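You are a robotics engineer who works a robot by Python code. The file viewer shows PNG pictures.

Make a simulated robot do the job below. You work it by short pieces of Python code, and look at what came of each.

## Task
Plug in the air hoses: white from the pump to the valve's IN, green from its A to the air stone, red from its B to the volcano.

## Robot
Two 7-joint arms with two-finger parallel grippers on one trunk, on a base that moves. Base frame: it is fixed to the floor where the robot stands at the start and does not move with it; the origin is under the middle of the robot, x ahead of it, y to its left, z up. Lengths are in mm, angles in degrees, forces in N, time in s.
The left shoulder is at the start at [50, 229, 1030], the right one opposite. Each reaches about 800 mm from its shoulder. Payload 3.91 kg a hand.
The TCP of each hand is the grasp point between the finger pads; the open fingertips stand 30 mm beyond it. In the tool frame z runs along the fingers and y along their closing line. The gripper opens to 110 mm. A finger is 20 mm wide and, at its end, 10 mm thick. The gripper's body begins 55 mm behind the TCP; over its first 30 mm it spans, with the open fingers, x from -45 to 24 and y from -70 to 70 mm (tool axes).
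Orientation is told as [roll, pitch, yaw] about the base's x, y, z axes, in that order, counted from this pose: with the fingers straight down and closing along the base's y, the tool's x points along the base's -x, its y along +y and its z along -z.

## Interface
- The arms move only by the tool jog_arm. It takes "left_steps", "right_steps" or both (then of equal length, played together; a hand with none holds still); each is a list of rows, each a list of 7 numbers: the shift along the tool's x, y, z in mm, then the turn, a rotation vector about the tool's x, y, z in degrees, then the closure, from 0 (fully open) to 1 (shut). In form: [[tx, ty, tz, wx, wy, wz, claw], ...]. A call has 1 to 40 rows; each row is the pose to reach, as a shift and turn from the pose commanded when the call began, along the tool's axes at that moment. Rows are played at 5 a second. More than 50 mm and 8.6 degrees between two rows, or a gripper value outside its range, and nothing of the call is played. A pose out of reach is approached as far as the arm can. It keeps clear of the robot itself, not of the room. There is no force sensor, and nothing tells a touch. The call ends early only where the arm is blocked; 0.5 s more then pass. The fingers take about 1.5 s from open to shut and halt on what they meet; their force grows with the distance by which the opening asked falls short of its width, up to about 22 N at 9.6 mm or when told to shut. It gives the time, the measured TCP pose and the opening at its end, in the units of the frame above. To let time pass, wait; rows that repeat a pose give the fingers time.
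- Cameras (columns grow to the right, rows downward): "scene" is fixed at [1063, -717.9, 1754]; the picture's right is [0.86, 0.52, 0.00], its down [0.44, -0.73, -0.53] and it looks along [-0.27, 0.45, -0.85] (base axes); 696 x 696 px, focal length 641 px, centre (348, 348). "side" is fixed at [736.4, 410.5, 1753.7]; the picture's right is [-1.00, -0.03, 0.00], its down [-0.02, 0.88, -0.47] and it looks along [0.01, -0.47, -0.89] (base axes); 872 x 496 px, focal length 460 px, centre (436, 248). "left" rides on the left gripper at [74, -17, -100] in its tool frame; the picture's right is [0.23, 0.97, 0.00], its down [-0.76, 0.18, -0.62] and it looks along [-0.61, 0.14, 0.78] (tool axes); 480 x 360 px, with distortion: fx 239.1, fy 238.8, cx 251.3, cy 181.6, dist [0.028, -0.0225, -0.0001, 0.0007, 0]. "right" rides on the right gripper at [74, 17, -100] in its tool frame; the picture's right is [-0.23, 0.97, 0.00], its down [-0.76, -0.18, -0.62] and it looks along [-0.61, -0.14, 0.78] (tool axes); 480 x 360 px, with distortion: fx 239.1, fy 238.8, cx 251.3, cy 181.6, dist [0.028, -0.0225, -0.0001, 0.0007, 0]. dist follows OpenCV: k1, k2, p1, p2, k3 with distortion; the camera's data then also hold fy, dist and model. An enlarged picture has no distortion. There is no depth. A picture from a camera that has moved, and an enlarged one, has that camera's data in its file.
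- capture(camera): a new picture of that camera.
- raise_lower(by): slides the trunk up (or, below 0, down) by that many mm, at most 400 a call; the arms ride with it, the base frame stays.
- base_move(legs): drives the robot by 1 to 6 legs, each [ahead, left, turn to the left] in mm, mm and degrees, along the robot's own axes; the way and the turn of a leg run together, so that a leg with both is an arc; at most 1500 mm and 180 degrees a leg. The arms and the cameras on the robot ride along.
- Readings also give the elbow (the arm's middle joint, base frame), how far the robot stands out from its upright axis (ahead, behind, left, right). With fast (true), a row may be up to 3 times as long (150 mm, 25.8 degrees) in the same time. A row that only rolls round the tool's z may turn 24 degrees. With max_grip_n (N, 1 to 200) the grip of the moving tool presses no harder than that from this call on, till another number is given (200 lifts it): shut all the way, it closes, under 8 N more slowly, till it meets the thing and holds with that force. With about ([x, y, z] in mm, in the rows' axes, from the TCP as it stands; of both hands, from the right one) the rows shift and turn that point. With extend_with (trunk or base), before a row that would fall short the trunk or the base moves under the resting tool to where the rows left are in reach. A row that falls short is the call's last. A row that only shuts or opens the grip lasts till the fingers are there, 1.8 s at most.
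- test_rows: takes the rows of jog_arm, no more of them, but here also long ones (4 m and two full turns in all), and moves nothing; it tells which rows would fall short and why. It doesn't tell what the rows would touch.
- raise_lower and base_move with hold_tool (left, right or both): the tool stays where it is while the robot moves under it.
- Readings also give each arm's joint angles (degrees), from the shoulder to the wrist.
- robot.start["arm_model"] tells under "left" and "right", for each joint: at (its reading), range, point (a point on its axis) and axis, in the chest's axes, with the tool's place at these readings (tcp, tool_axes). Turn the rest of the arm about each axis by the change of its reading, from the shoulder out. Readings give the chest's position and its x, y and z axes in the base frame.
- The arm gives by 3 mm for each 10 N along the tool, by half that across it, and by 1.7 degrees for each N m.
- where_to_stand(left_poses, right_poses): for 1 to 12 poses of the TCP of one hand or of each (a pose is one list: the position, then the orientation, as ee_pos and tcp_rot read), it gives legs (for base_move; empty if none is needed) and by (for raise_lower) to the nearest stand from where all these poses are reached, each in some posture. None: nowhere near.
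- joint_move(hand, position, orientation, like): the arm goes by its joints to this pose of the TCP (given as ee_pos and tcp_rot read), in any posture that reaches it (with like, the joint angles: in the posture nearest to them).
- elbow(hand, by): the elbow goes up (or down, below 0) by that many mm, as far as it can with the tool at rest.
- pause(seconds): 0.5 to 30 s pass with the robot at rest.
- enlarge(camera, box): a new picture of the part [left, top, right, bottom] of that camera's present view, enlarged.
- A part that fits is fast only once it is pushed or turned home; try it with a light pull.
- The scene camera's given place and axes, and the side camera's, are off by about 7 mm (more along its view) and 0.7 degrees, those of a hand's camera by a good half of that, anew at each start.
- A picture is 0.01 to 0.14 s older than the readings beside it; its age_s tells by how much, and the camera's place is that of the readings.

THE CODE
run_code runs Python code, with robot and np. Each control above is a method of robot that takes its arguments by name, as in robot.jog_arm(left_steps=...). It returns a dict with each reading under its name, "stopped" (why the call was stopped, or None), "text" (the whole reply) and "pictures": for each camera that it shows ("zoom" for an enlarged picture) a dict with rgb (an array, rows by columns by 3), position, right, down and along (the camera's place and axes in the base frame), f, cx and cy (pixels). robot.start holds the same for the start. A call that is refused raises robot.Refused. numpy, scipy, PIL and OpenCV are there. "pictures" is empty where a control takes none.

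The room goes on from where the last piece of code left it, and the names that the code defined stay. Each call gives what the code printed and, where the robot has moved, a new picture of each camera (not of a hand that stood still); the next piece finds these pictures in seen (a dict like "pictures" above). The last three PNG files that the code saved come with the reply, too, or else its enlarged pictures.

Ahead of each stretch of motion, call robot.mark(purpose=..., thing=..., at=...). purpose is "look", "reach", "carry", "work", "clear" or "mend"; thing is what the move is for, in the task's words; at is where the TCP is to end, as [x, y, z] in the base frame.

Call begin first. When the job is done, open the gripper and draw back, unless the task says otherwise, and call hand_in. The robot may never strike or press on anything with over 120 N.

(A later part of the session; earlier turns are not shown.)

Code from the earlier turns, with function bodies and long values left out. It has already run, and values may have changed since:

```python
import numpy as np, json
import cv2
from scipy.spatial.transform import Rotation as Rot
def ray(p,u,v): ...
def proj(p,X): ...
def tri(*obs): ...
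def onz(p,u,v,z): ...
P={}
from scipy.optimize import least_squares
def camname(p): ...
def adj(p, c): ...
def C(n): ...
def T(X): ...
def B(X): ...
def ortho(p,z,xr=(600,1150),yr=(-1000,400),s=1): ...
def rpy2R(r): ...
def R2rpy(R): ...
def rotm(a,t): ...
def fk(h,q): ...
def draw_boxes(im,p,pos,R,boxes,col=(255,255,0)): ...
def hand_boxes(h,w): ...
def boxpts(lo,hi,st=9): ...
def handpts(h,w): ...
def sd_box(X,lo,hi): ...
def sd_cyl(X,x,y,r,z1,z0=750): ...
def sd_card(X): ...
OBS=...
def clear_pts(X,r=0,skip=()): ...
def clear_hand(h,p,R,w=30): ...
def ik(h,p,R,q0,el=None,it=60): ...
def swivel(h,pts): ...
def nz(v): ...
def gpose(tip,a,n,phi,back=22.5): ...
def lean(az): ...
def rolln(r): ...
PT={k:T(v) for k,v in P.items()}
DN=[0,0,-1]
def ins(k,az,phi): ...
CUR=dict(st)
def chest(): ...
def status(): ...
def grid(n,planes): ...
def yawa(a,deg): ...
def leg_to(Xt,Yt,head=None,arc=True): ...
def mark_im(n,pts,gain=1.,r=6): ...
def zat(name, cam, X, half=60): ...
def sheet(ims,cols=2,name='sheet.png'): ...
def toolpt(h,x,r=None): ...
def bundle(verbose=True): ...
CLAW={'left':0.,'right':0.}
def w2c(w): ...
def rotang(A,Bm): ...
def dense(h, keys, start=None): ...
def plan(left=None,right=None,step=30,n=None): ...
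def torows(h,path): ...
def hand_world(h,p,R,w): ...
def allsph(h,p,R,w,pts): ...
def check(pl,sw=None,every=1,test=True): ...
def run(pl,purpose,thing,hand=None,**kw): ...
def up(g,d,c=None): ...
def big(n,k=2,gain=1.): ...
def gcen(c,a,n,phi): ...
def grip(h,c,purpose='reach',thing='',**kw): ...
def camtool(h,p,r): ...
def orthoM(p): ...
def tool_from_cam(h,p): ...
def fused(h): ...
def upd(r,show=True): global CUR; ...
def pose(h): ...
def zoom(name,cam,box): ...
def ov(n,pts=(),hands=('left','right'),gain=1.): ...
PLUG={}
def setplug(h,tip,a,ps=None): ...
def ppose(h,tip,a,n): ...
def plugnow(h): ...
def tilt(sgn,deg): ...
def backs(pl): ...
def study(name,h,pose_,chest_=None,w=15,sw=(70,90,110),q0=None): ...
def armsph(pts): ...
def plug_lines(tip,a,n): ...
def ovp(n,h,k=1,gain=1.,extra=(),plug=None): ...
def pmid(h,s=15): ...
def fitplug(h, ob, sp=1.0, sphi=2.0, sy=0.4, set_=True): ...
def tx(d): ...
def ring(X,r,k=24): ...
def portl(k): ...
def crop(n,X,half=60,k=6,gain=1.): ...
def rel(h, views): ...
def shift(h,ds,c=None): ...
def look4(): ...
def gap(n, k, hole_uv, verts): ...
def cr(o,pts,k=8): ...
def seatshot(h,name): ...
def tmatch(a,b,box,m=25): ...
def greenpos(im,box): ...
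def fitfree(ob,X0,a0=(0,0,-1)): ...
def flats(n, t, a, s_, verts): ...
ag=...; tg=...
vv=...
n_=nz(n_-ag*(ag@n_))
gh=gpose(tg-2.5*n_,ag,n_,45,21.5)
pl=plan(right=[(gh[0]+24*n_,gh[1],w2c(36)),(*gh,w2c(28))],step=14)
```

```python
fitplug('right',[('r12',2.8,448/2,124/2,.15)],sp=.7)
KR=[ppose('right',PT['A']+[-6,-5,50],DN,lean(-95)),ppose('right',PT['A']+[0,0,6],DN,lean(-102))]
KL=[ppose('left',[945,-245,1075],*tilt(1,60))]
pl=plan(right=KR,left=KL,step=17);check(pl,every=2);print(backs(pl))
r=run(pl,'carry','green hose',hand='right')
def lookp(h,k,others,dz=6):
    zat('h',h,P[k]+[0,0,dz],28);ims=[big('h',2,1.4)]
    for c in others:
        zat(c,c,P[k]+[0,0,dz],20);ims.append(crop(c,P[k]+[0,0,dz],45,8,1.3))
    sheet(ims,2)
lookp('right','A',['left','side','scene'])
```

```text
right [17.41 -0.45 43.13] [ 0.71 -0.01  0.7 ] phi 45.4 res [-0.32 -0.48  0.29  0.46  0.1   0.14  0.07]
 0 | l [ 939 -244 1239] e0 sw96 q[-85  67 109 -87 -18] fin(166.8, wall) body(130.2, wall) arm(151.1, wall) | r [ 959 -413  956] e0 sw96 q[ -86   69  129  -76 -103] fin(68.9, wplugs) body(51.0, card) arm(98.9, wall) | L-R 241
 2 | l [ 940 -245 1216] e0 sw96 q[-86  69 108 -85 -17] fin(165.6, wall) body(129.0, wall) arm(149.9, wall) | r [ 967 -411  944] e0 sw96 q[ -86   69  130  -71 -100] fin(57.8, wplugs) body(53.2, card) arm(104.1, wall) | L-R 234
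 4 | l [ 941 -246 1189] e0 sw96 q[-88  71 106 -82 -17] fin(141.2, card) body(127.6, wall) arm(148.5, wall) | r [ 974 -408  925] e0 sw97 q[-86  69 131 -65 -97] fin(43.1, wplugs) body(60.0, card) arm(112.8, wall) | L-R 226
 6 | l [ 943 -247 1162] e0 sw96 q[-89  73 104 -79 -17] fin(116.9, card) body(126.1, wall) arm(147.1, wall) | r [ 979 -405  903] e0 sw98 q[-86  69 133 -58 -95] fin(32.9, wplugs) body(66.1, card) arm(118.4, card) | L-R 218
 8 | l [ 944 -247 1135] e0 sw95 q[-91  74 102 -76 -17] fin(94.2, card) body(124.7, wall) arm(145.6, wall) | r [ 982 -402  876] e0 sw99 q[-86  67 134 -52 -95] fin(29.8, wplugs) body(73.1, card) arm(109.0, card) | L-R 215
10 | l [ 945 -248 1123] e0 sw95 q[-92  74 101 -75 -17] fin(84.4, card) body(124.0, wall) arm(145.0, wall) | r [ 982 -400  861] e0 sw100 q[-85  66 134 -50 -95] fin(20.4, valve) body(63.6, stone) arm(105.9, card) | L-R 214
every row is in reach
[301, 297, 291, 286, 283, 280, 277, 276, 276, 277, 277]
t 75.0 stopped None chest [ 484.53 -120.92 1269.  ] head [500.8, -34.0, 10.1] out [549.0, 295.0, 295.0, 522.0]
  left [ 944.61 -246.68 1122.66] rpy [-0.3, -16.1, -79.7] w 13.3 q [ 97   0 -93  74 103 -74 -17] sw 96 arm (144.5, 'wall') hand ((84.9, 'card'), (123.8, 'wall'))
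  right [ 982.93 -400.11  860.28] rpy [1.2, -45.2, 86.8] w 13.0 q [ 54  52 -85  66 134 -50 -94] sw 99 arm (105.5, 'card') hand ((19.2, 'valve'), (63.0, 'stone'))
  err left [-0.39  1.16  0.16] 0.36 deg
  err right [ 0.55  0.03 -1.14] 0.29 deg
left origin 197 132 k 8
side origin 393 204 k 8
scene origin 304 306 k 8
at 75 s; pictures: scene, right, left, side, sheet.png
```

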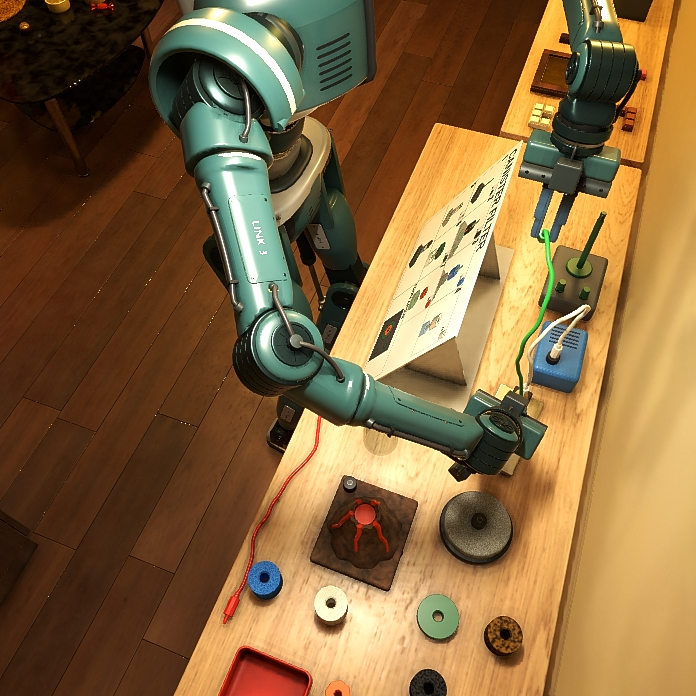

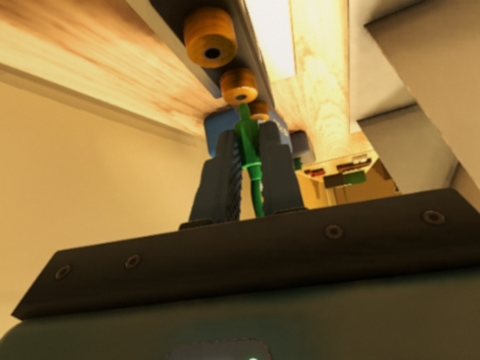

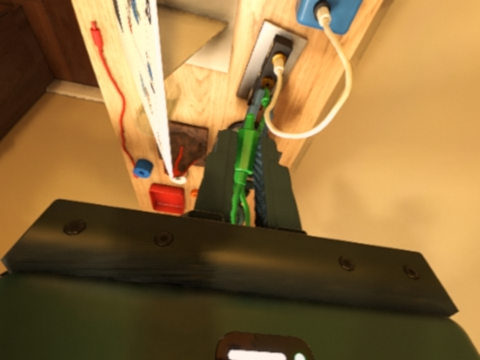

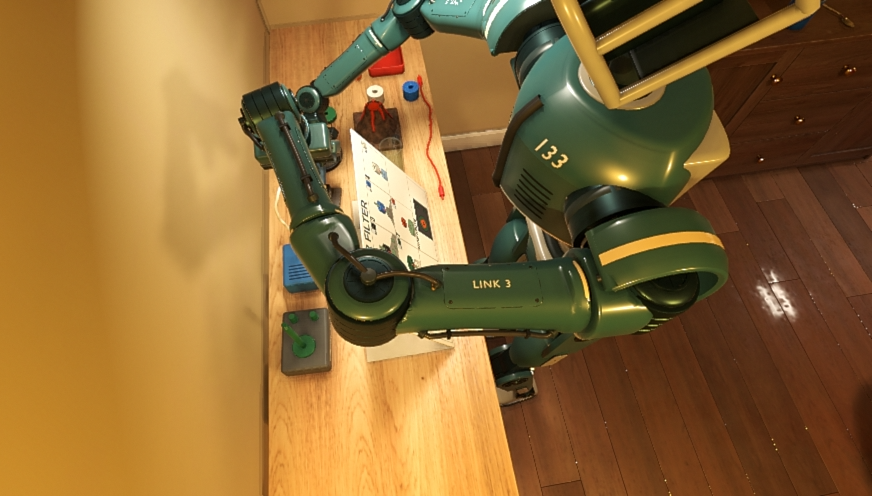

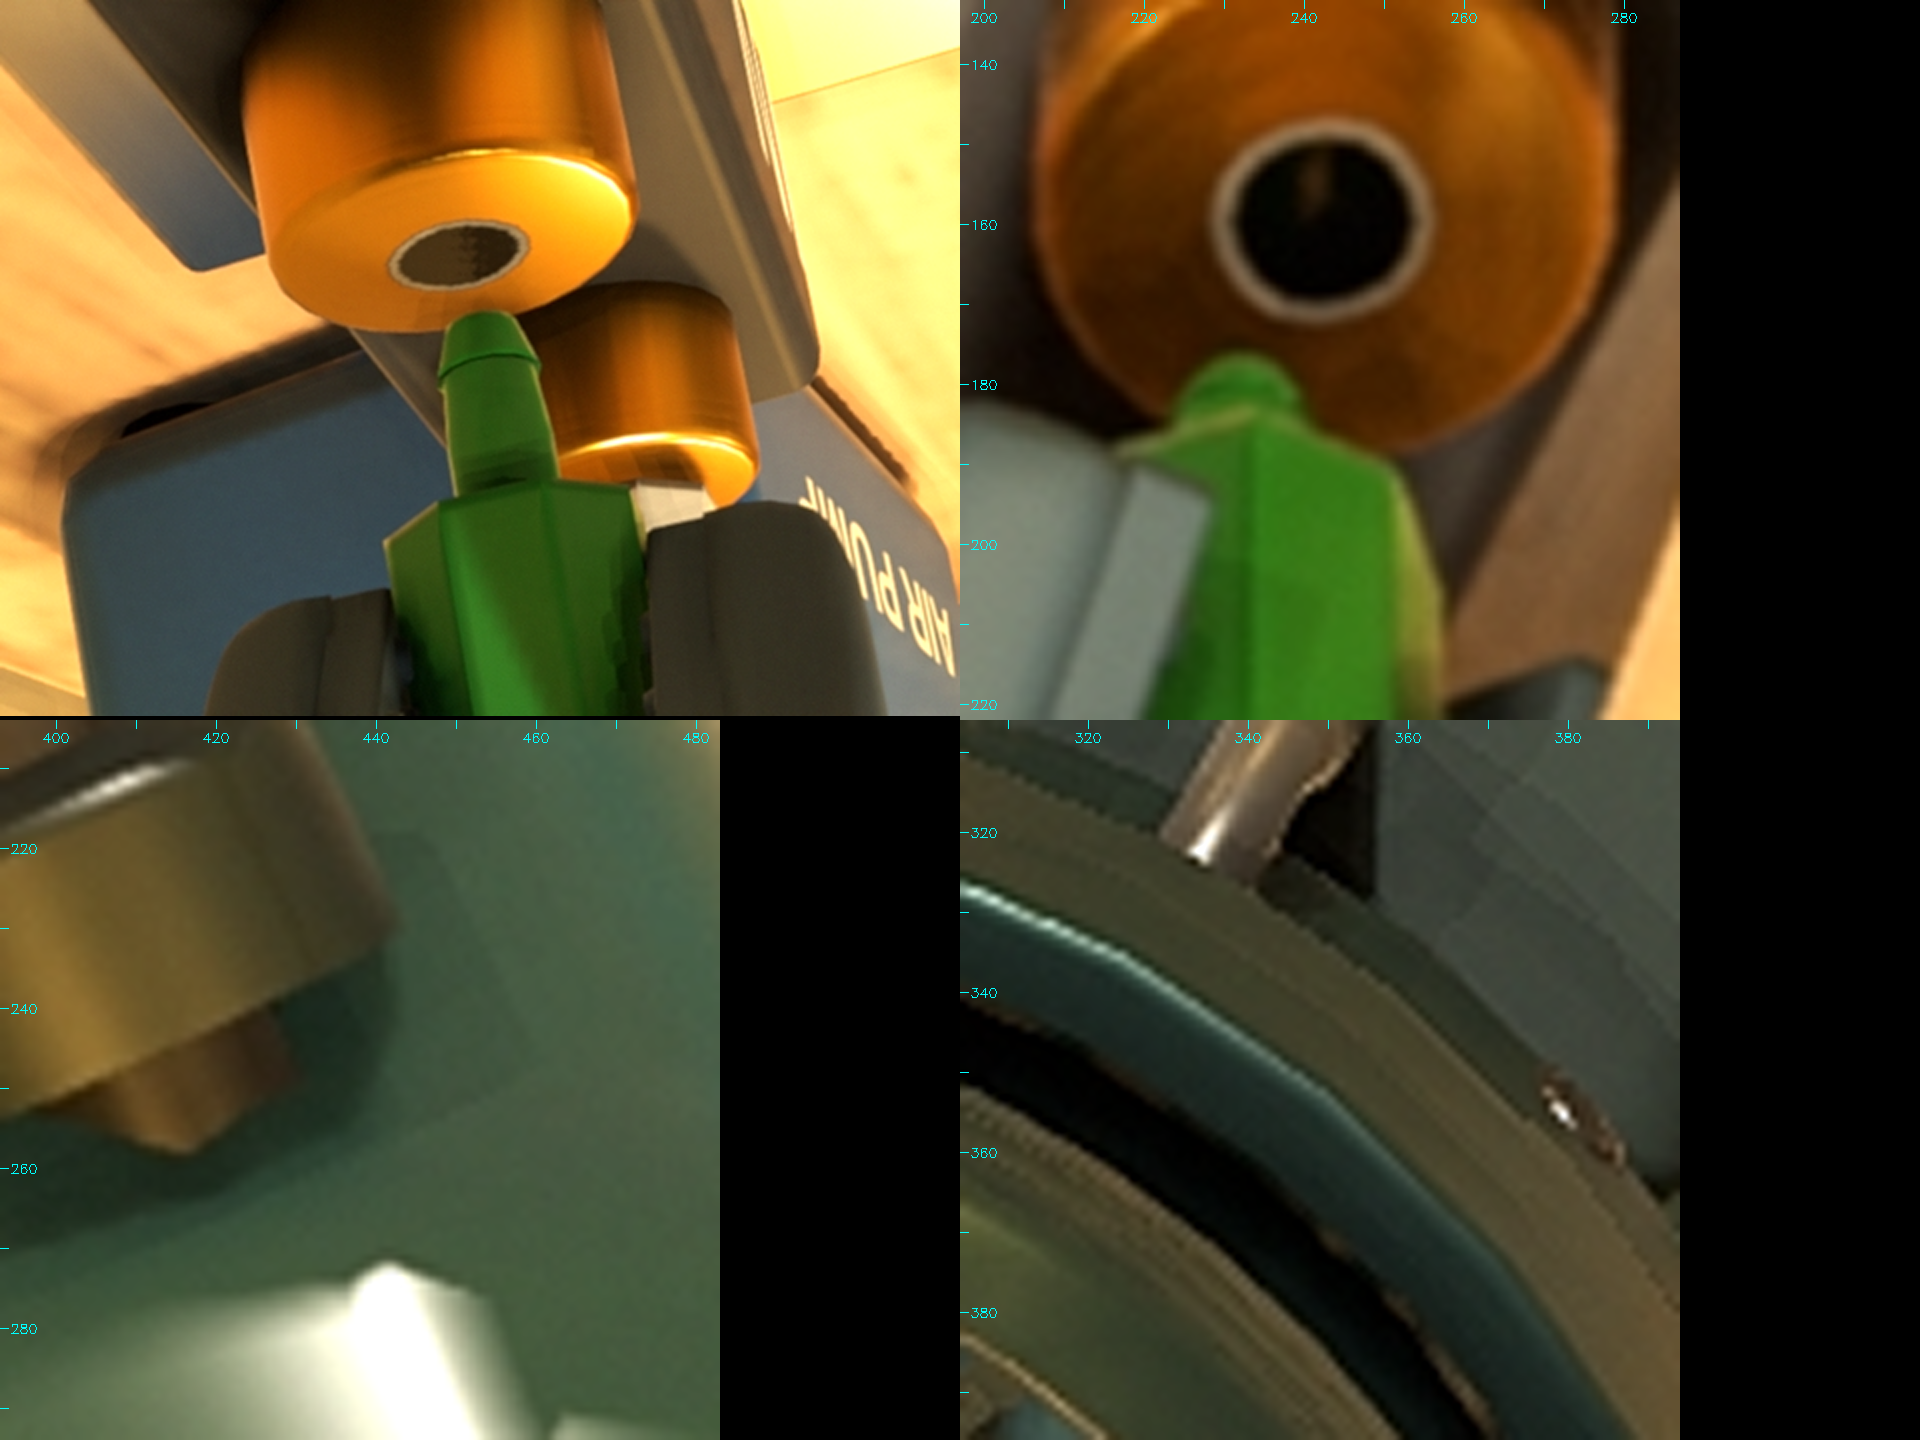

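```python
d=rel('right',[('h',(229.5,127.5),(244.5,187)),('left',(242.3,159.5),(231.8,186.8))])
r=run({'right':shift('right',[[d[0]*.7,d[1]*.7,-1],[d[0],d[1],d[2]+1.0]])},'carry','green hose')
lookp('right','A',['left'],4)
```

```text
right hole [ 986.7  -380.96  811.98] [1.0, 1.0] barb [ 984.77 -384.85  821.27] [1.0, 1.0] tip->hole [ 1.94  3.89 -6.49] axis [-0. -0. -1.] tip(model) [ 986.8  -382.15  817.54]
t 75.9 stopped None chest [ 484.53 -120.92 1269.  ] head [500.8, -34.0, 10.1] out [551.0, 295.0, 295.0, 518.0]
  left [ 944.71 -246.7  1123.17] rpy [-0.3, -16.1, -79.7] w 13.3 q [ 97   0 -93  74 103 -74 -17] sw 96 arm (144.5, 'wall') hand ((85.4, 'card'), (123.7, 'wall'))
  right [ 984.25 -395.26  856.08] rpy [1.3, -45.2, 86.7] w 13.0 q [ 54  51 -85  65 134 -50 -95] sw 99 arm (101.7, 'card') hand ((15.0, 'valve'), (59.5, 'stone'))
  err right [-0.63  0.96  1.29] 0.06 deg
left origin 197 130 k 8
at 76 s; pictures: scene, right, side, sheet.png
```

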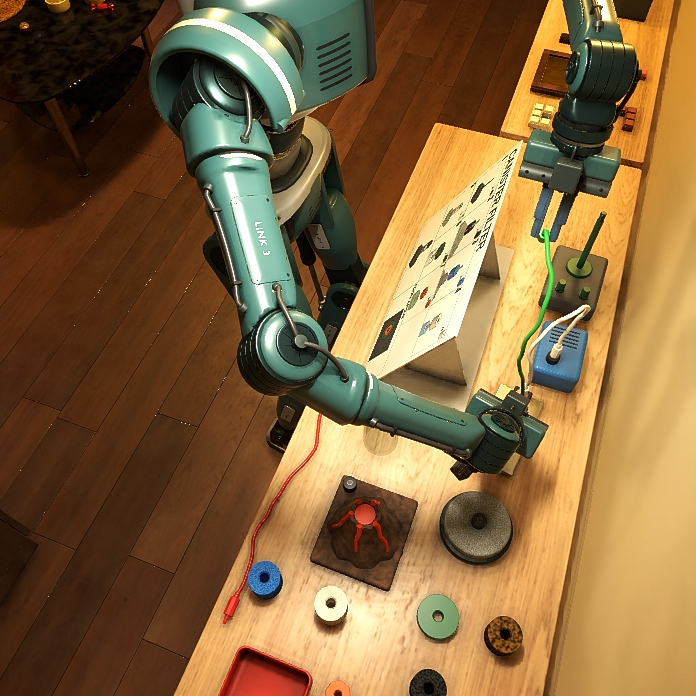

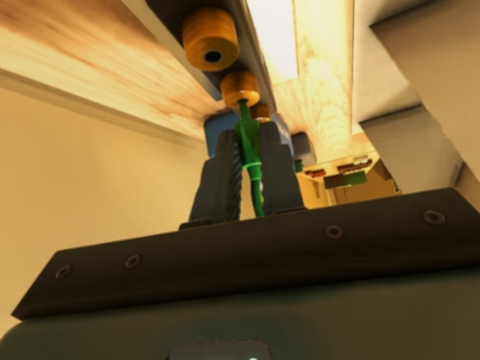

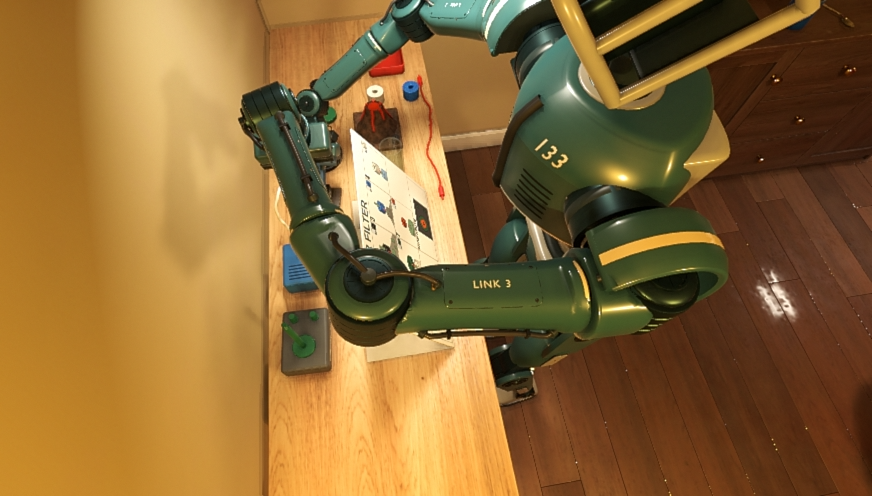

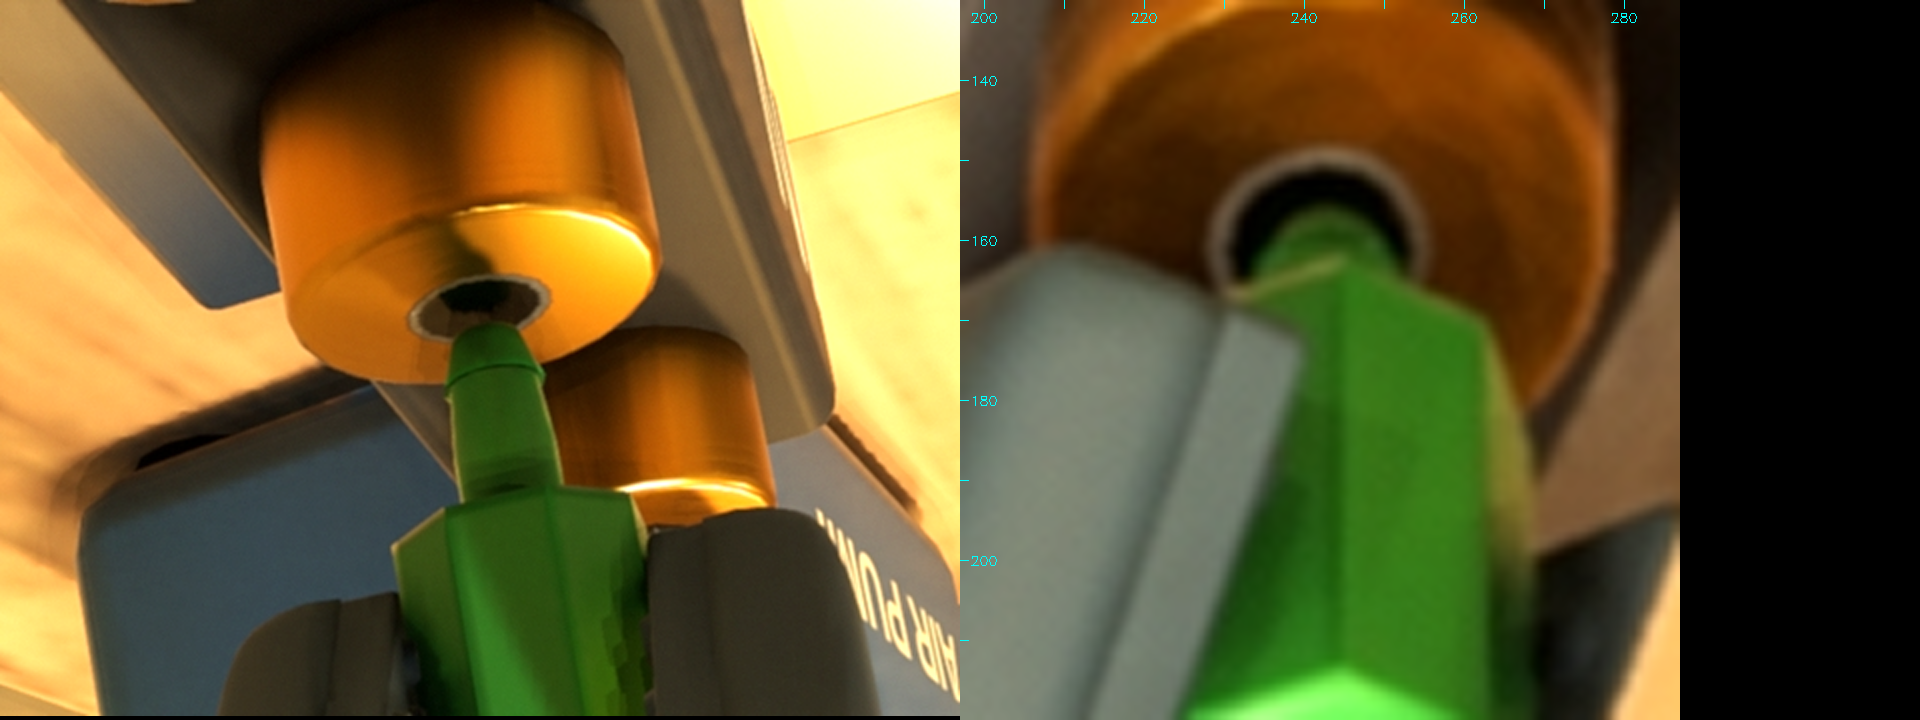

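```python
d=rel('right',[('h',(240,154),(247.5,191.5)),('left',(241.6,161),(242.9,166.6))])
def press(h,d,thing,extra=4.5):
    e=np.array([d[0],d[1],0]);tot=-d[2]+12+extra;z0=pose(h)[0].copy()
    ds=[1.2,4,7,10,13,tot-2.5,tot-1,tot,tot]
    run({h:shift(h,[e+[0,0,-x] for x in ds])},'work',thing);print('cmd',tot,'moved',pose(h)[0]-z0);return tot
press('right',d,'green hose')
seatshot('right','q0');zat('left','left',P['A']+[0,0,10],20)
sheet([big('q0',2,1.4),big('left',2,1.2)],2)
```

```text
right hole [ 986.21 -380.44  812.73] [0.7, 0.7] barb [ 986.47 -379.58  816.91] [0.7, 0.7] tip->hole [-0.25 -0.86 -1.38] axis [-0. -0. -1.] tip(model) [ 988.07 -377.28  813.35]
t 77.8 stopped None chest [ 483.11 -120.87 1268.9 ] head [500.8, -34.0, 10.1] out [551.0, 295.0, 295.0, 512.0]
  left [ 943.38 -247.44 1123.28] rpy [-0.2, -16.1, -79.8] w 13.3 q [ 97   0 -93  74 103 -74 -17] sw 96 arm (145.5, 'wall') hand ((84.7, 'card'), (125.0, 'wall'))
  right [ 984.07 -396.54  841.78] rpy [1.1, -45.6, 86.9] w 13.0 q [ 52  49 -84  61 134 -51 -98] sw 98 arm (103.4, 'card') hand ((0.8, 'valve'), (44.4, 'stone'))
  err right [ 0.07 -0.43  3.58] 0.38 deg
cmd 17.880567379239373 moved [ -0.18  -1.28 -14.3 ]
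at 78 s; pictures: scene, right, side, sheet.png
```

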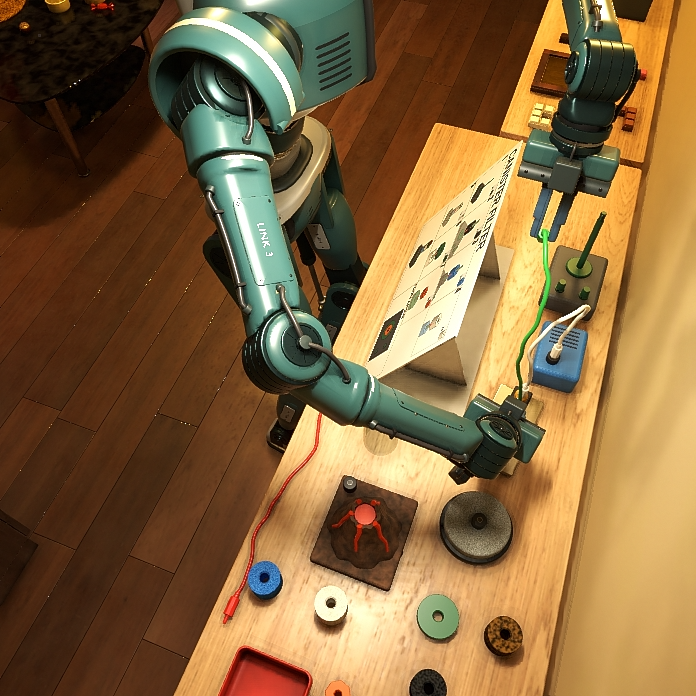

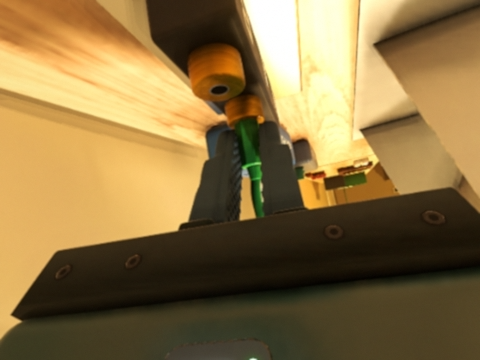

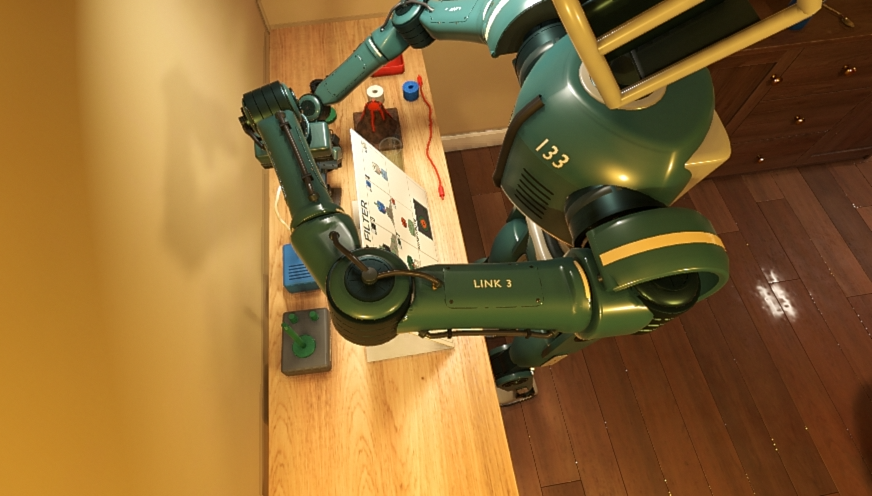

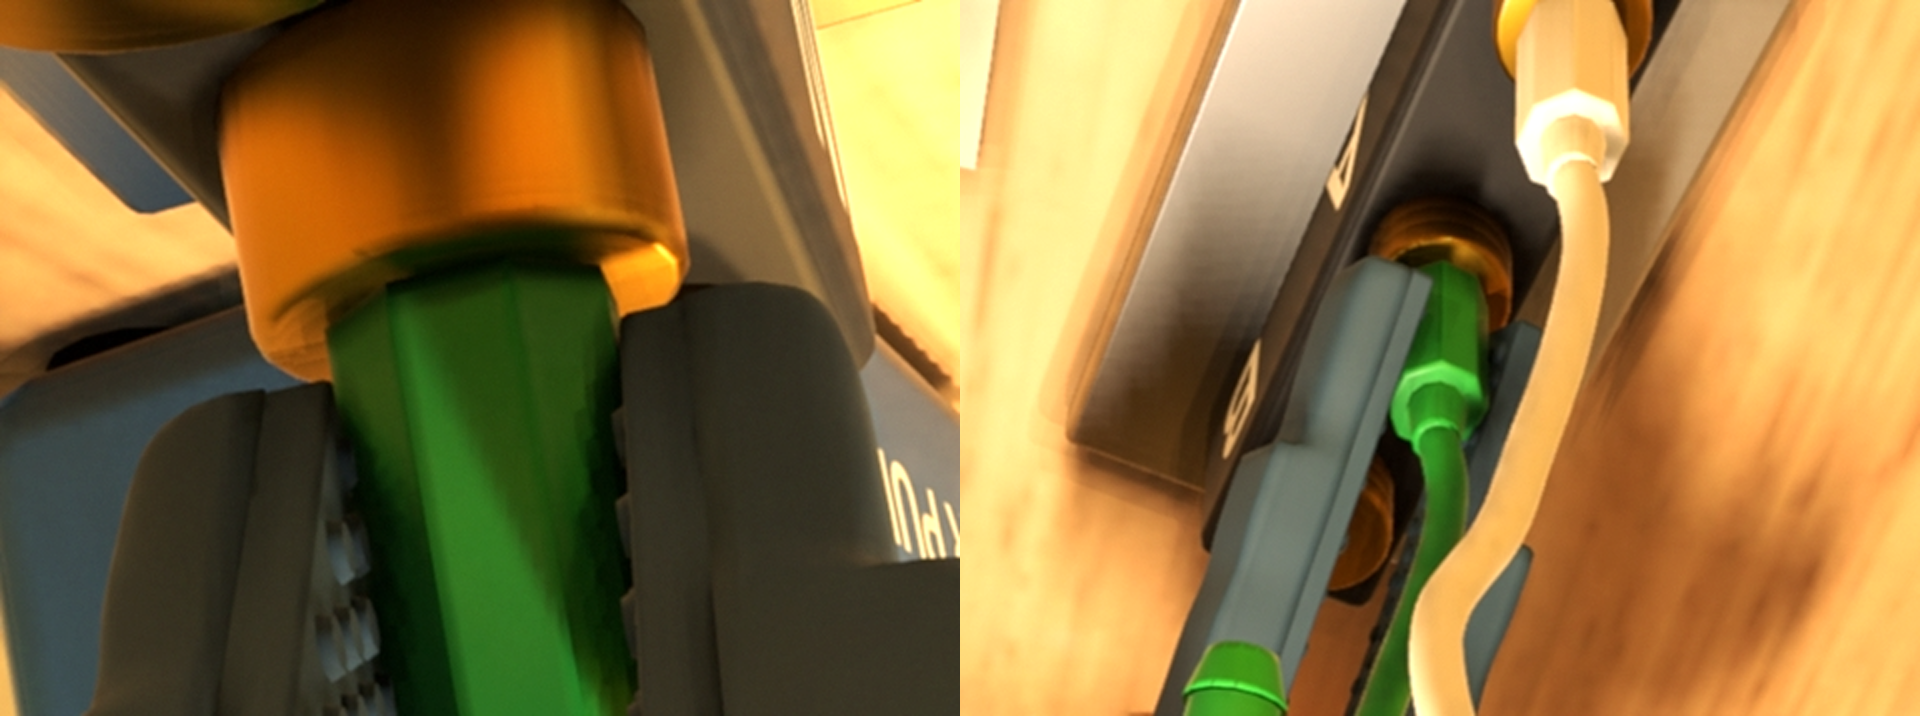

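```python
def pull(h,thing,by=7.3):
    z0=pose(h)[0].copy();seatshot(h,'q0')
    run({h:shift(h,[[0,0,3],[0,0,by-1.5],[0,0,by],[0,0,by]])},'work',thing);print('moved',pose(h)[0]-z0)
    seatshot(h,'q2');sh=tmatch('q0','q2',(105,25,340,105),24);print('collar shift mm',sh[0][1]/9.3,sh)
    sheet([big('q0',2,1.5),big('q2',2,1.5)],2)
pull('right','green hose')
```

```text
t 78.8 stopped None chest [ 484.97 -120.7  1268.7 ] head [500.9, -34.0, 10.1] out [551.0, 295.0, 295.0, 514.0]
  left [ 944.72 -247.65 1122.96] rpy [-0.3, -16.1, -79.7] w 13.3 q [ 97   0 -93  74 103 -74 -17] sw 96 arm (143.7, 'wall') hand ((85.2, 'card'), (123.7, 'wall'))
  right [ 984.14 -396.39  843.27] rpy [1.1, -45.1, 86.8] w 13.0 q [ 52  50 -84  62 134 -50 -96] sw 99 arm (102.1, 'card') hand ((2.2, 'valve'), (47.1, 'stone'))
  err right [ 0.07  0.15 -5.81] 0.52 deg
moved [0.07 0.15 1.49]
collar shift mm -1.0013440860215053 (array([-2.06, -9.31]), 1.0)
at 79 s; pictures: scene, side, sheet.png
```

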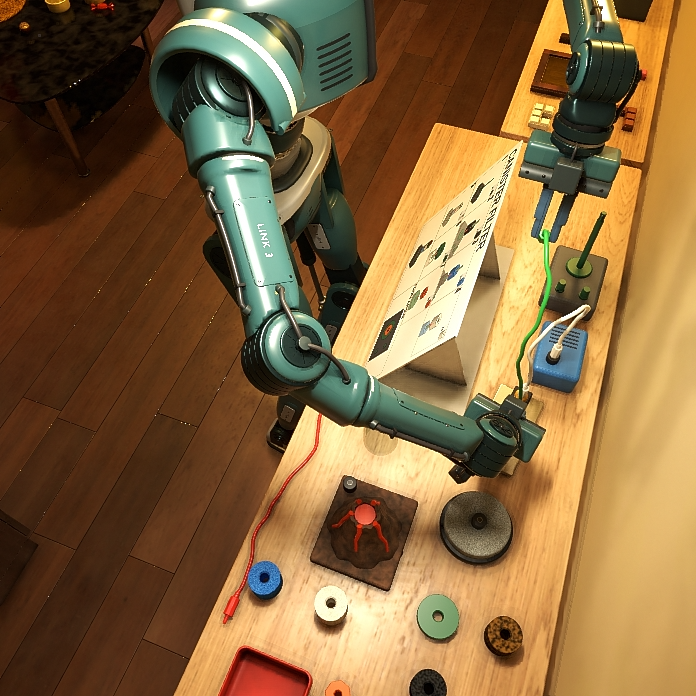

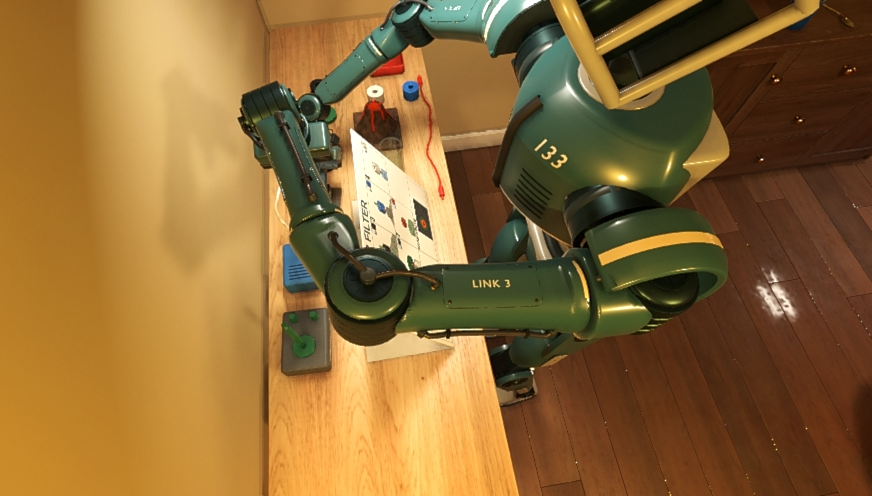

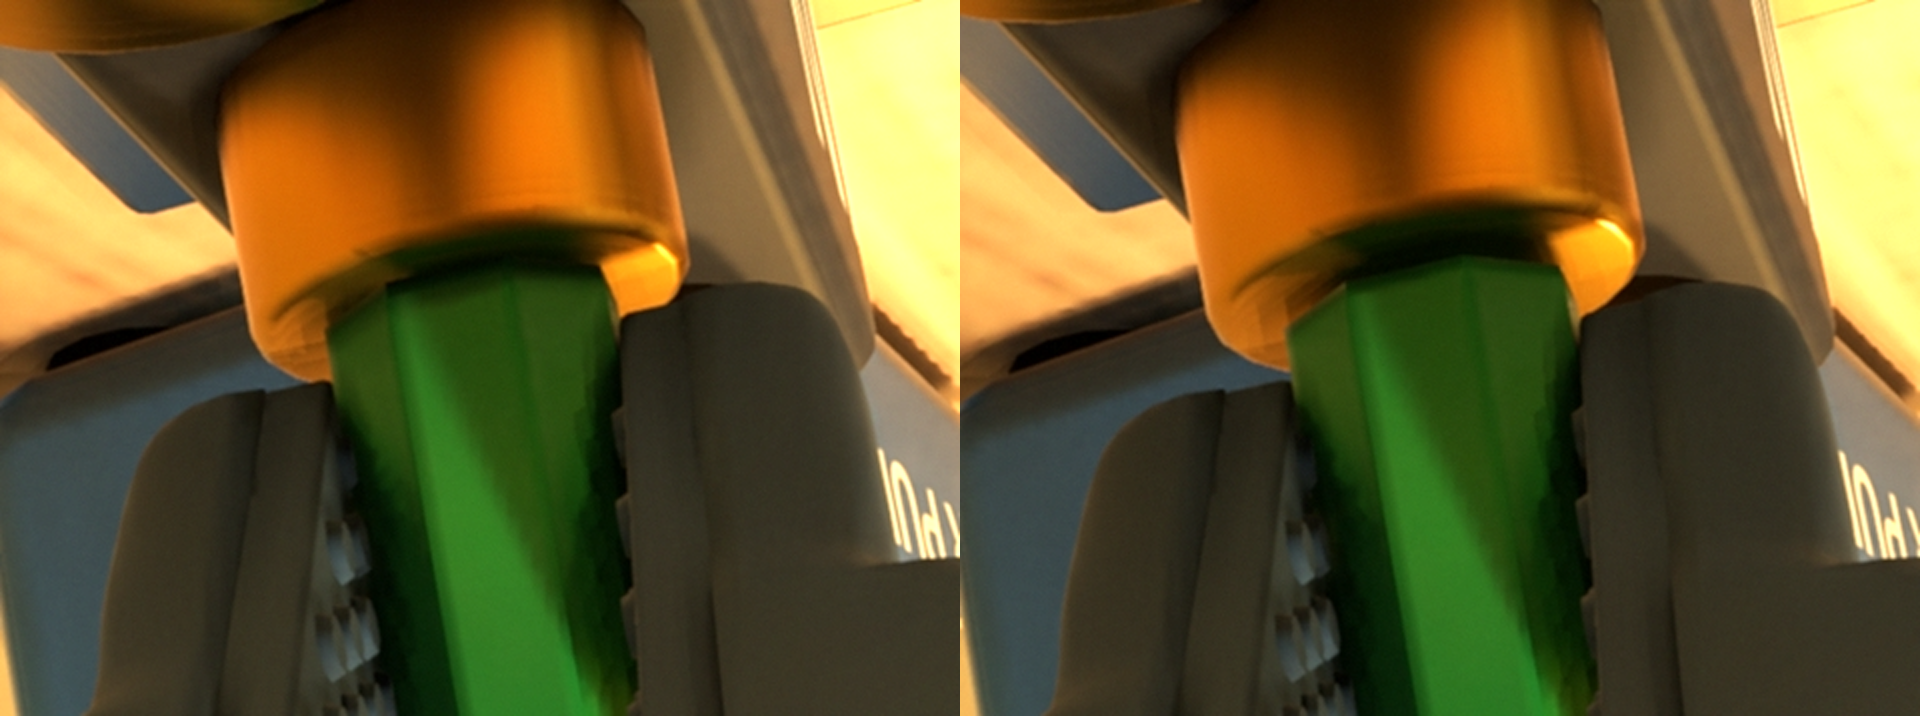

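```python
OBS['gA']=lambda X:sd_cyl(X,986.4,-382,8,880)
def release(h,down,keys,thing,other=None,step=20):
    p,R=pose(h);pre=[(p+[0,0,-down],R,1.),(p+[0,0,-down],R,w2c(22)),(p+[0,0,-down],R,w2c(28))]
    c0=CLAW[h];CLAW[h]=w2c(28);pl=plan(**{h:keys},step=step);CLAW[h]=c0
    pl[h]=pre+pl[h];return pl
pR,RR=pose('right')
KR=[(pR+[-5,-22,14],RR,w2c(30)),(*gcen([945,-435,935],DN,lean(-128),45),w2c(44))]
pl=release('right',2.5,KR,'green hose');check(pl,every=2)
cp,cR=chest();q,e=ik('right',cR.T@(pl['right'][-1][0]-cp),cR.T@pl['right'][-1][1],CUR['right_joint angles'],103,200);print(fk('right',q)[2][3])
```

```text
0 | r [ 984 -396  841] e0 sw99 q[-84  62 134 -50 -97] fin(-1.5, gA) body(33.3, gA) arm(102.4, card) | L-R 226
 2 | r [ 984 -396  841] e0 sw99 q[-84  62 134 -50 -97] fin(-0.4, valve) body(33.3, gA) arm(102.4, card) | L-R 226
 4 | r [ 981 -413  852] e0 sw99 q[-83  63 134 -52 -97] fin(5.3, gA) body(52.6, stone) arm(114.8, card) | L-R 229
 6 | r [ 972 -430  875] e0 sw101 q[-84  72 134 -47 -91] fin(18.8, gA) body(73.6, card) arm(121.3, card) | L-R 226
 8 | r [ 959 -443  903] e0 sw103 q[-85  83 132 -39 -82] fin(35.5, gA) body(55.4, card) arm(119.4, card) | L-R 218
10 | r [ 942 -451  937] e0 sw105 q[-87  95 127 -31 -69] fin(59.1, card) body(33.5, card) arm(121.7, card) | L-R 207
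12 | r [ 932 -452  956] e0 sw105 q[-89 102 121 -28 -60] fin(45.6, card) body(24.3, card) arm(125.5, card) | L-R 198
every row is in reach
[ 110.42 -530.04  -46.89]
at 79 s; pictures: scene, side
```

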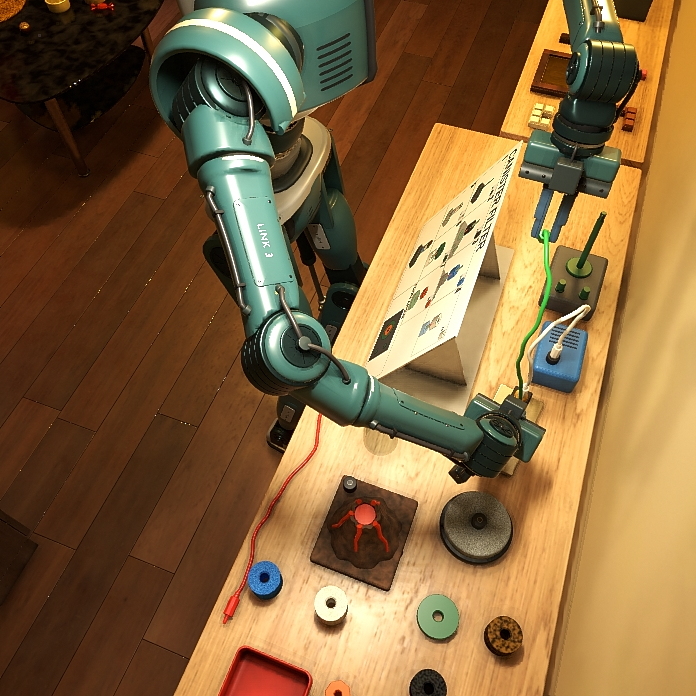

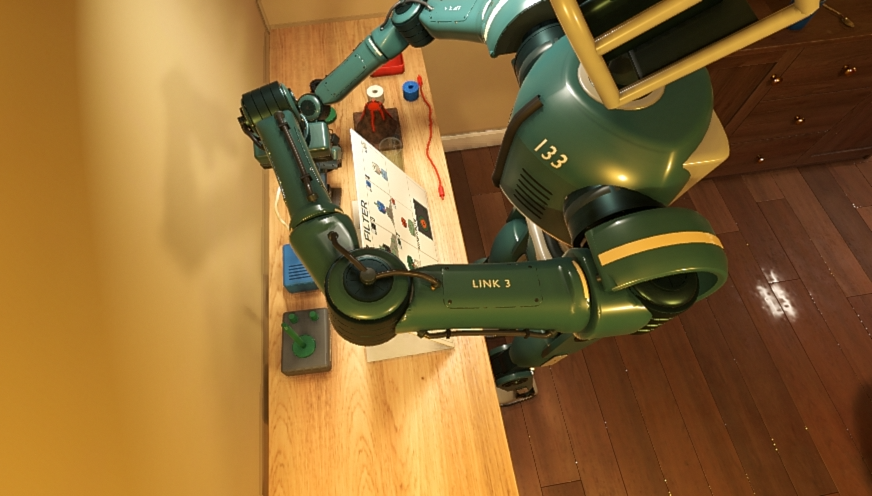

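```python
KR=[(pR+[-4,-22,14],RR,w2c(30)),(*gcen([975,-432,905],DN,lean(-106),45),w2c(44))]
pl=release('right',2.5,KR,'green hose');check(pl,every=3,test=False)
r=run(pl,'clear','green hose')
lg=leg_to(405,-520);print(lg,CUR['stands out'])
```

```text
0 | r [ 984 -396  841] e0 sw99 q[-84  62 134 -50 -97] fin(-1.5, gA) body(33.3, gA) arm(102.4, card) | L-R 226
 3 | r [ 983 -401  846] e0 sw99 q[-84  63 134 -51 -97] fin(4.5, valve) body(39.9, gA) arm(105.8, card) | L-R 226
 6 | r [ 976 -433  876] e0 sw100 q[-83  67 134 -53 -95] fin(20.1, gA) body(73.5, stone) arm(130.2, card) | L-R 229
 9 | r [ 970 -452  920] e0 sw100 q[-83  75 133 -53 -90] fin(47.0, gA) body(69.9, card) arm(145.7, card) | L-R 221
10 | r [ 969 -452  926] e0 sw100 q[-83  76 133 -53 -89] fin(51.3, gA) body(67.8, card) arm(147.0, card) | L-R 220
t 81.8 stopped None chest [ 484.58 -120.63 1268.2 ] head [500.8, -34.0, 10.1] out [532.0, 295.0, 295.0, 560.0]
  left [ 944.32 -247.62 1122.86] rpy [-0.3, -16.1, -79.7] w 13.3 q [ 97   0 -93  74 103 -74 -17] sw 96 arm (144.1, 'wall') hand ((84.9, 'card'), (124.2, 'wall'))
  right [ 968.4  -453.56  928.19] rpy [-0.3, -45.3, 84.6] w 44.0 q [ 58  65 -83  76 133 -53 -90] sw 100 arm (148.6, 'card') hand ((53.6, 'gA'), (67.6, 'card'))
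  err right [-0.75 -1.17  1.97] 0.32 deg
[-78.5073648566048, -399.5850488697295, 0.3079910729525981] [532.0, 295.0, 295.0, 560.0]
at 82 s; pictures: scene, right, side
```

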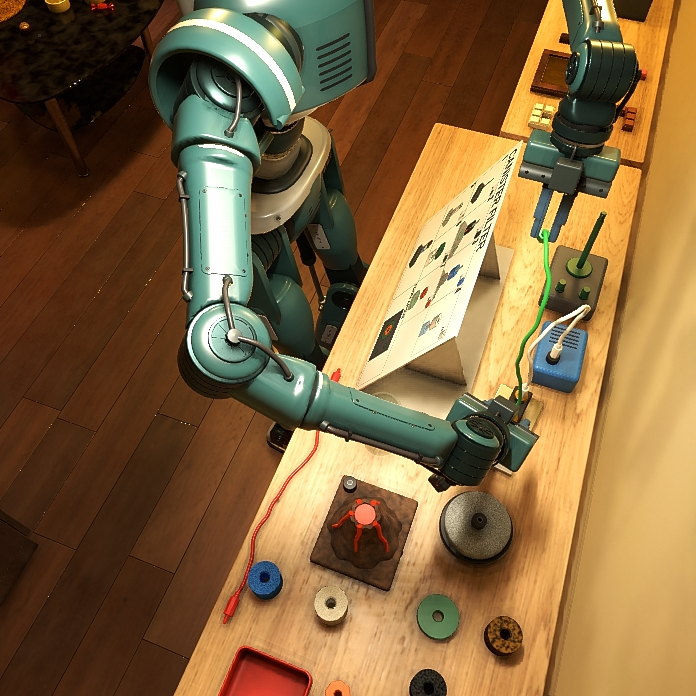

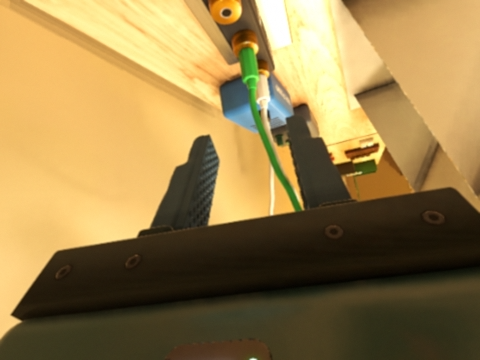

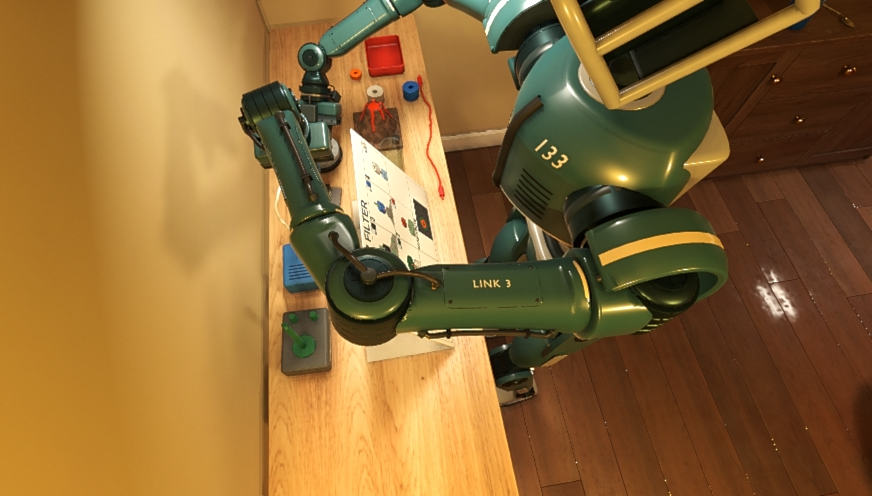

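```python
lg=leg_to(405,-505)
robot.mark(purpose='carry',thing='green hose',at=CUR['left_ee_pos'])
r=upd(robot.base_move(legs=[lg],hold_tool='left'));print(r['text'])
```

```text
t 89.9 stopped None chest [ 408.93 -500.41 1269.  ] head [495.5, -417.4, 11.0] out [595.0, 295.0, 506.0, 559.0]
  left [ 945.69 -240.13 1122.94] rpy [-0.2, -16.2, -79.3] w 13.2 q [ 95  48 -91  79 107 -85 -59] sw 90 arm (143.9, 'wall') hand ((85.8, 'card'), (122.9, 'wall'))
  right [ 895.91 -828.38  927.34] rpy [-0.3, -45.2, 85.2] w 44.0 q [ 59  65 -86  76 134 -52 -90] sw 101 arm (68.0, 'rwall') hand ((116.6, 'rings'), (130.7, 'rwall'))
clock: 89.9
left_ee_pos: [974.5, -65.0, 1122.6]
left_tcp_rot: [-0.2, -16.2, -79.3]
left_width: 13.2
left_joint angles: [94.9, 47.7, -90.9, 78.6, 106.7, -85.2, -59.4]
left_elbow: [676.5, 70.5, 1290.8]
right_ee_pos: [1031.4, -653.0, 928.1]
right_tcp_rot: [-0.3, -45.2, 85.2]
right_width: 44.0
right_joint angles: [59.4, 64.8, -85.5, 76.2, 134.5, -52.2, -90.4]
right_elbow: [764.8, -873.3, 1191.5]
trunk travel left (down, up): [-489.0, 14.0]
robot x, y, heading: [495.5, -417.4, 11.0]
stands out: [595.0, 295.0, 506.0, 559.0]
chest position: [492.6, -418.3, 1269.0]
chest axes: [[0.982, 0.1891, -0.0002], [-0.1891, 0.982, 0.0002], [0.0002, -0.0002, 1.0]]
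at 90 s; pictures: scene, right, left, side
```

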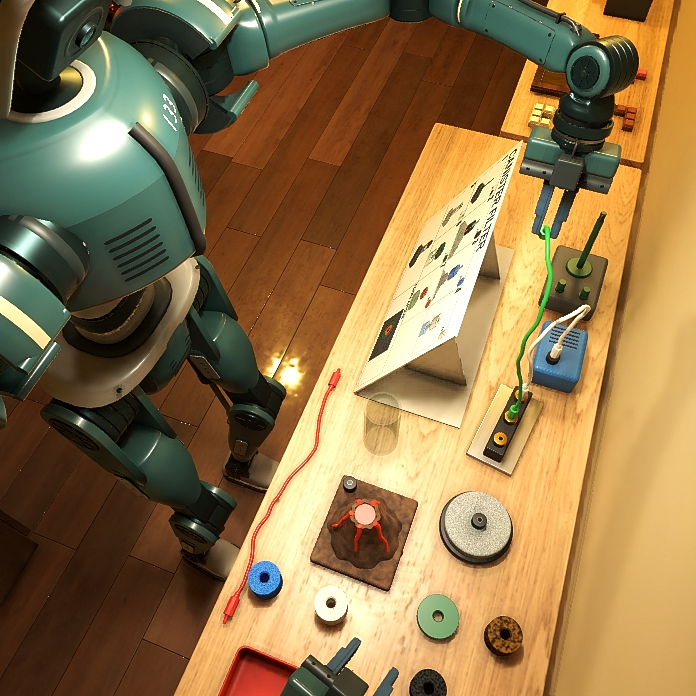

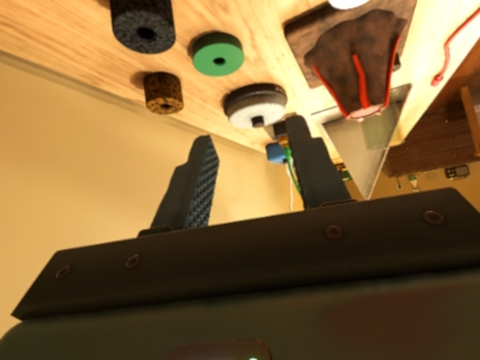

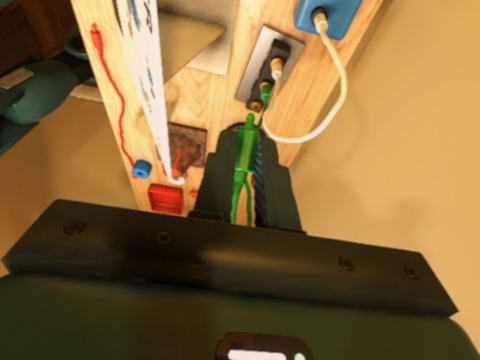

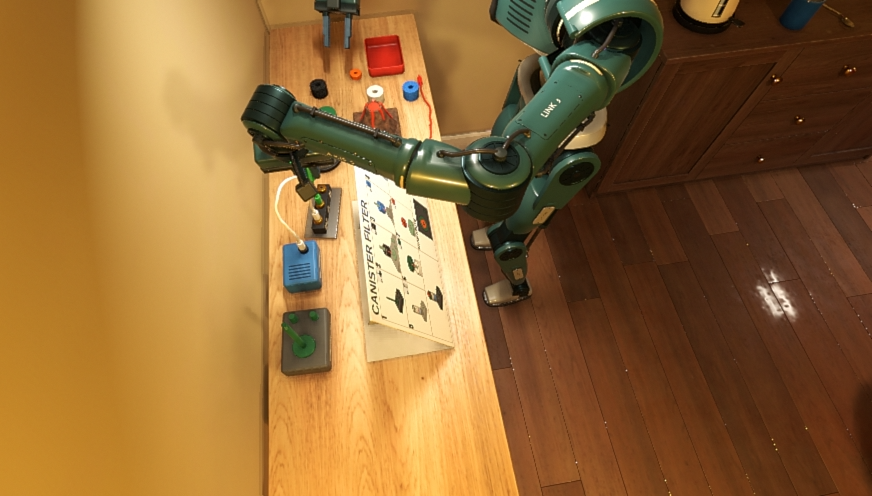

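```python
def tl(az,deg):
    d=np.radians(deg);n=np.array(lean(az));return n*np.cos(d)+[0,0,-np.sin(d)],n*np.sin(d)+[0,0,np.cos(d)]
fitplug('left',[('l13',2.8,529/2,(842-716)/2,.15)],sp=.7)
KL=[ppose('left',[915,-310,1078],*tl(125,64)),ppose('left',[905,-410,1075],*tl(155,70)),ppose('left',[945,-520,1010],*tl(170,80)),
    ppose('left',PT['stone']+[-3,2,75],DN,lean(173)),ppose('left',PT['stone']+[0,0,7],DN,lean(173))]
pl=plan(left=KL,step=26);check(pl,every=2)
print([int(np.linalg.norm(p+R@(PLUG['left'][0]-46*PLUG['left'][1])-PT['A']-[0,0,34])) for p,R,c in pl['left']])
```

```text
left [15.72  0.08 44.87] [0.72 0.   0.7 ] phi 45.9 res [ 0.06  0.09 -0.04 -0.11 -0.06 -0.02 -0.03]
 0 | l [ 945 -241 1123] e0 sw90 q[-91  79 107 -85 -59] fin(84.8, card) body(123.6, wall) arm(144.9, wall) | L-R 348
 2 | l [ 941 -247 1124] e0 sw90 q[-91  82 106 -83 -53] fin(82.7, card) body(128.0, wall) arm(153.8, wall) | L-R 348
 4 | l [ 932 -261 1125] e0 sw90 q[-91  88 105 -80 -41] fin(79.3, card) body(137.2, wall) arm(171.2, wall) | L-R 348
 6 | l [ 922 -286 1125] e0 sw91 q[-92  95 101 -75 -22] fin(75.5, card) body(143.7, card) arm(194.7, wall) | L-R 348
 8 | l [ 913 -316 1126] e0 sw92 q[-94 101  96 -71  -2] fin(73.1, card) body(142.8, card) arm(217.5, wall) | L-R 348
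10 | l [ 905 -355 1125] e0 sw94 q[-95 107  88 -68  22] fin(70.9, card) body(140.2, card) arm(236.6, card) | L-R 348
12 | l [ 900 -398 1123] e0 sw96 q[-97 110  79 -68  46] fin(69.5, card) body(136.5, card) arm(233.8, card) | L-R 348
14 | l [ 905 -442 1113] e0 sw98 q[-98 109  71 -69  62] fin(72.9, card) body(123.9, card) arm(220.7, card) | L-R 348
16 | l [ 919 -489 1085] e0 sw99 q[-100  103   61  -69   74] fin(86.4, card) body(94.7, card) arm(193.3, card) | L-R 324
18 | l [ 933 -520 1051] e0 sw99 q[-103   96   52  -69   83] fin(101.6, card) body(74.2, card) arm(166.6, card) | L-R 281
20 | l [ 944 -541 1009] e0 sw99 q[-106   90   44  -67   89] fin(109.3, card) body(70.1, card) arm(131.8, card) | L-R 238
22 | l [ 954 -555  958] e0 sw99 q[-110   82   34  -63   94] fin(121.3, stone) body(76.4, card) arm(94.5, card) | L-R 201
24 | l [ 959 -560  910] e0 sw99 q[-113   75   27  -60   98] fin(73.8, stone) body(58.6, volc) arm(65.9, card) | L-R 185
26 | l [ 961 -561  877] e0 sw98 q[-114   68   25  -56   99] fin(40.4, stone) body(35.3, volc) arm(54.1, card) | L-R 183
28 | l [ 961 -561  860] e0 sw98 q[-115   65   23  -55  100] fin(23.4, stone) body(31.7, volc) arm(50.1, card) | L-R 183
29 | l [ 961 -561  858] e0 sw98 q[-115   65   23  -54  100] fin(21.3, stone) body(31.6, volc) arm(49.6, card) | L-R 183
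every row is in reach
[297, 297, 296, 295, 293, 290, 288, 285, 283, 281, 280, 280, 281, 281, 278, 272, 266, 258, 251, 241, 231, 220, 210, 200, 192, 187, 184, 183, 182, 182]
at 90 s; pictures: scene, side
```

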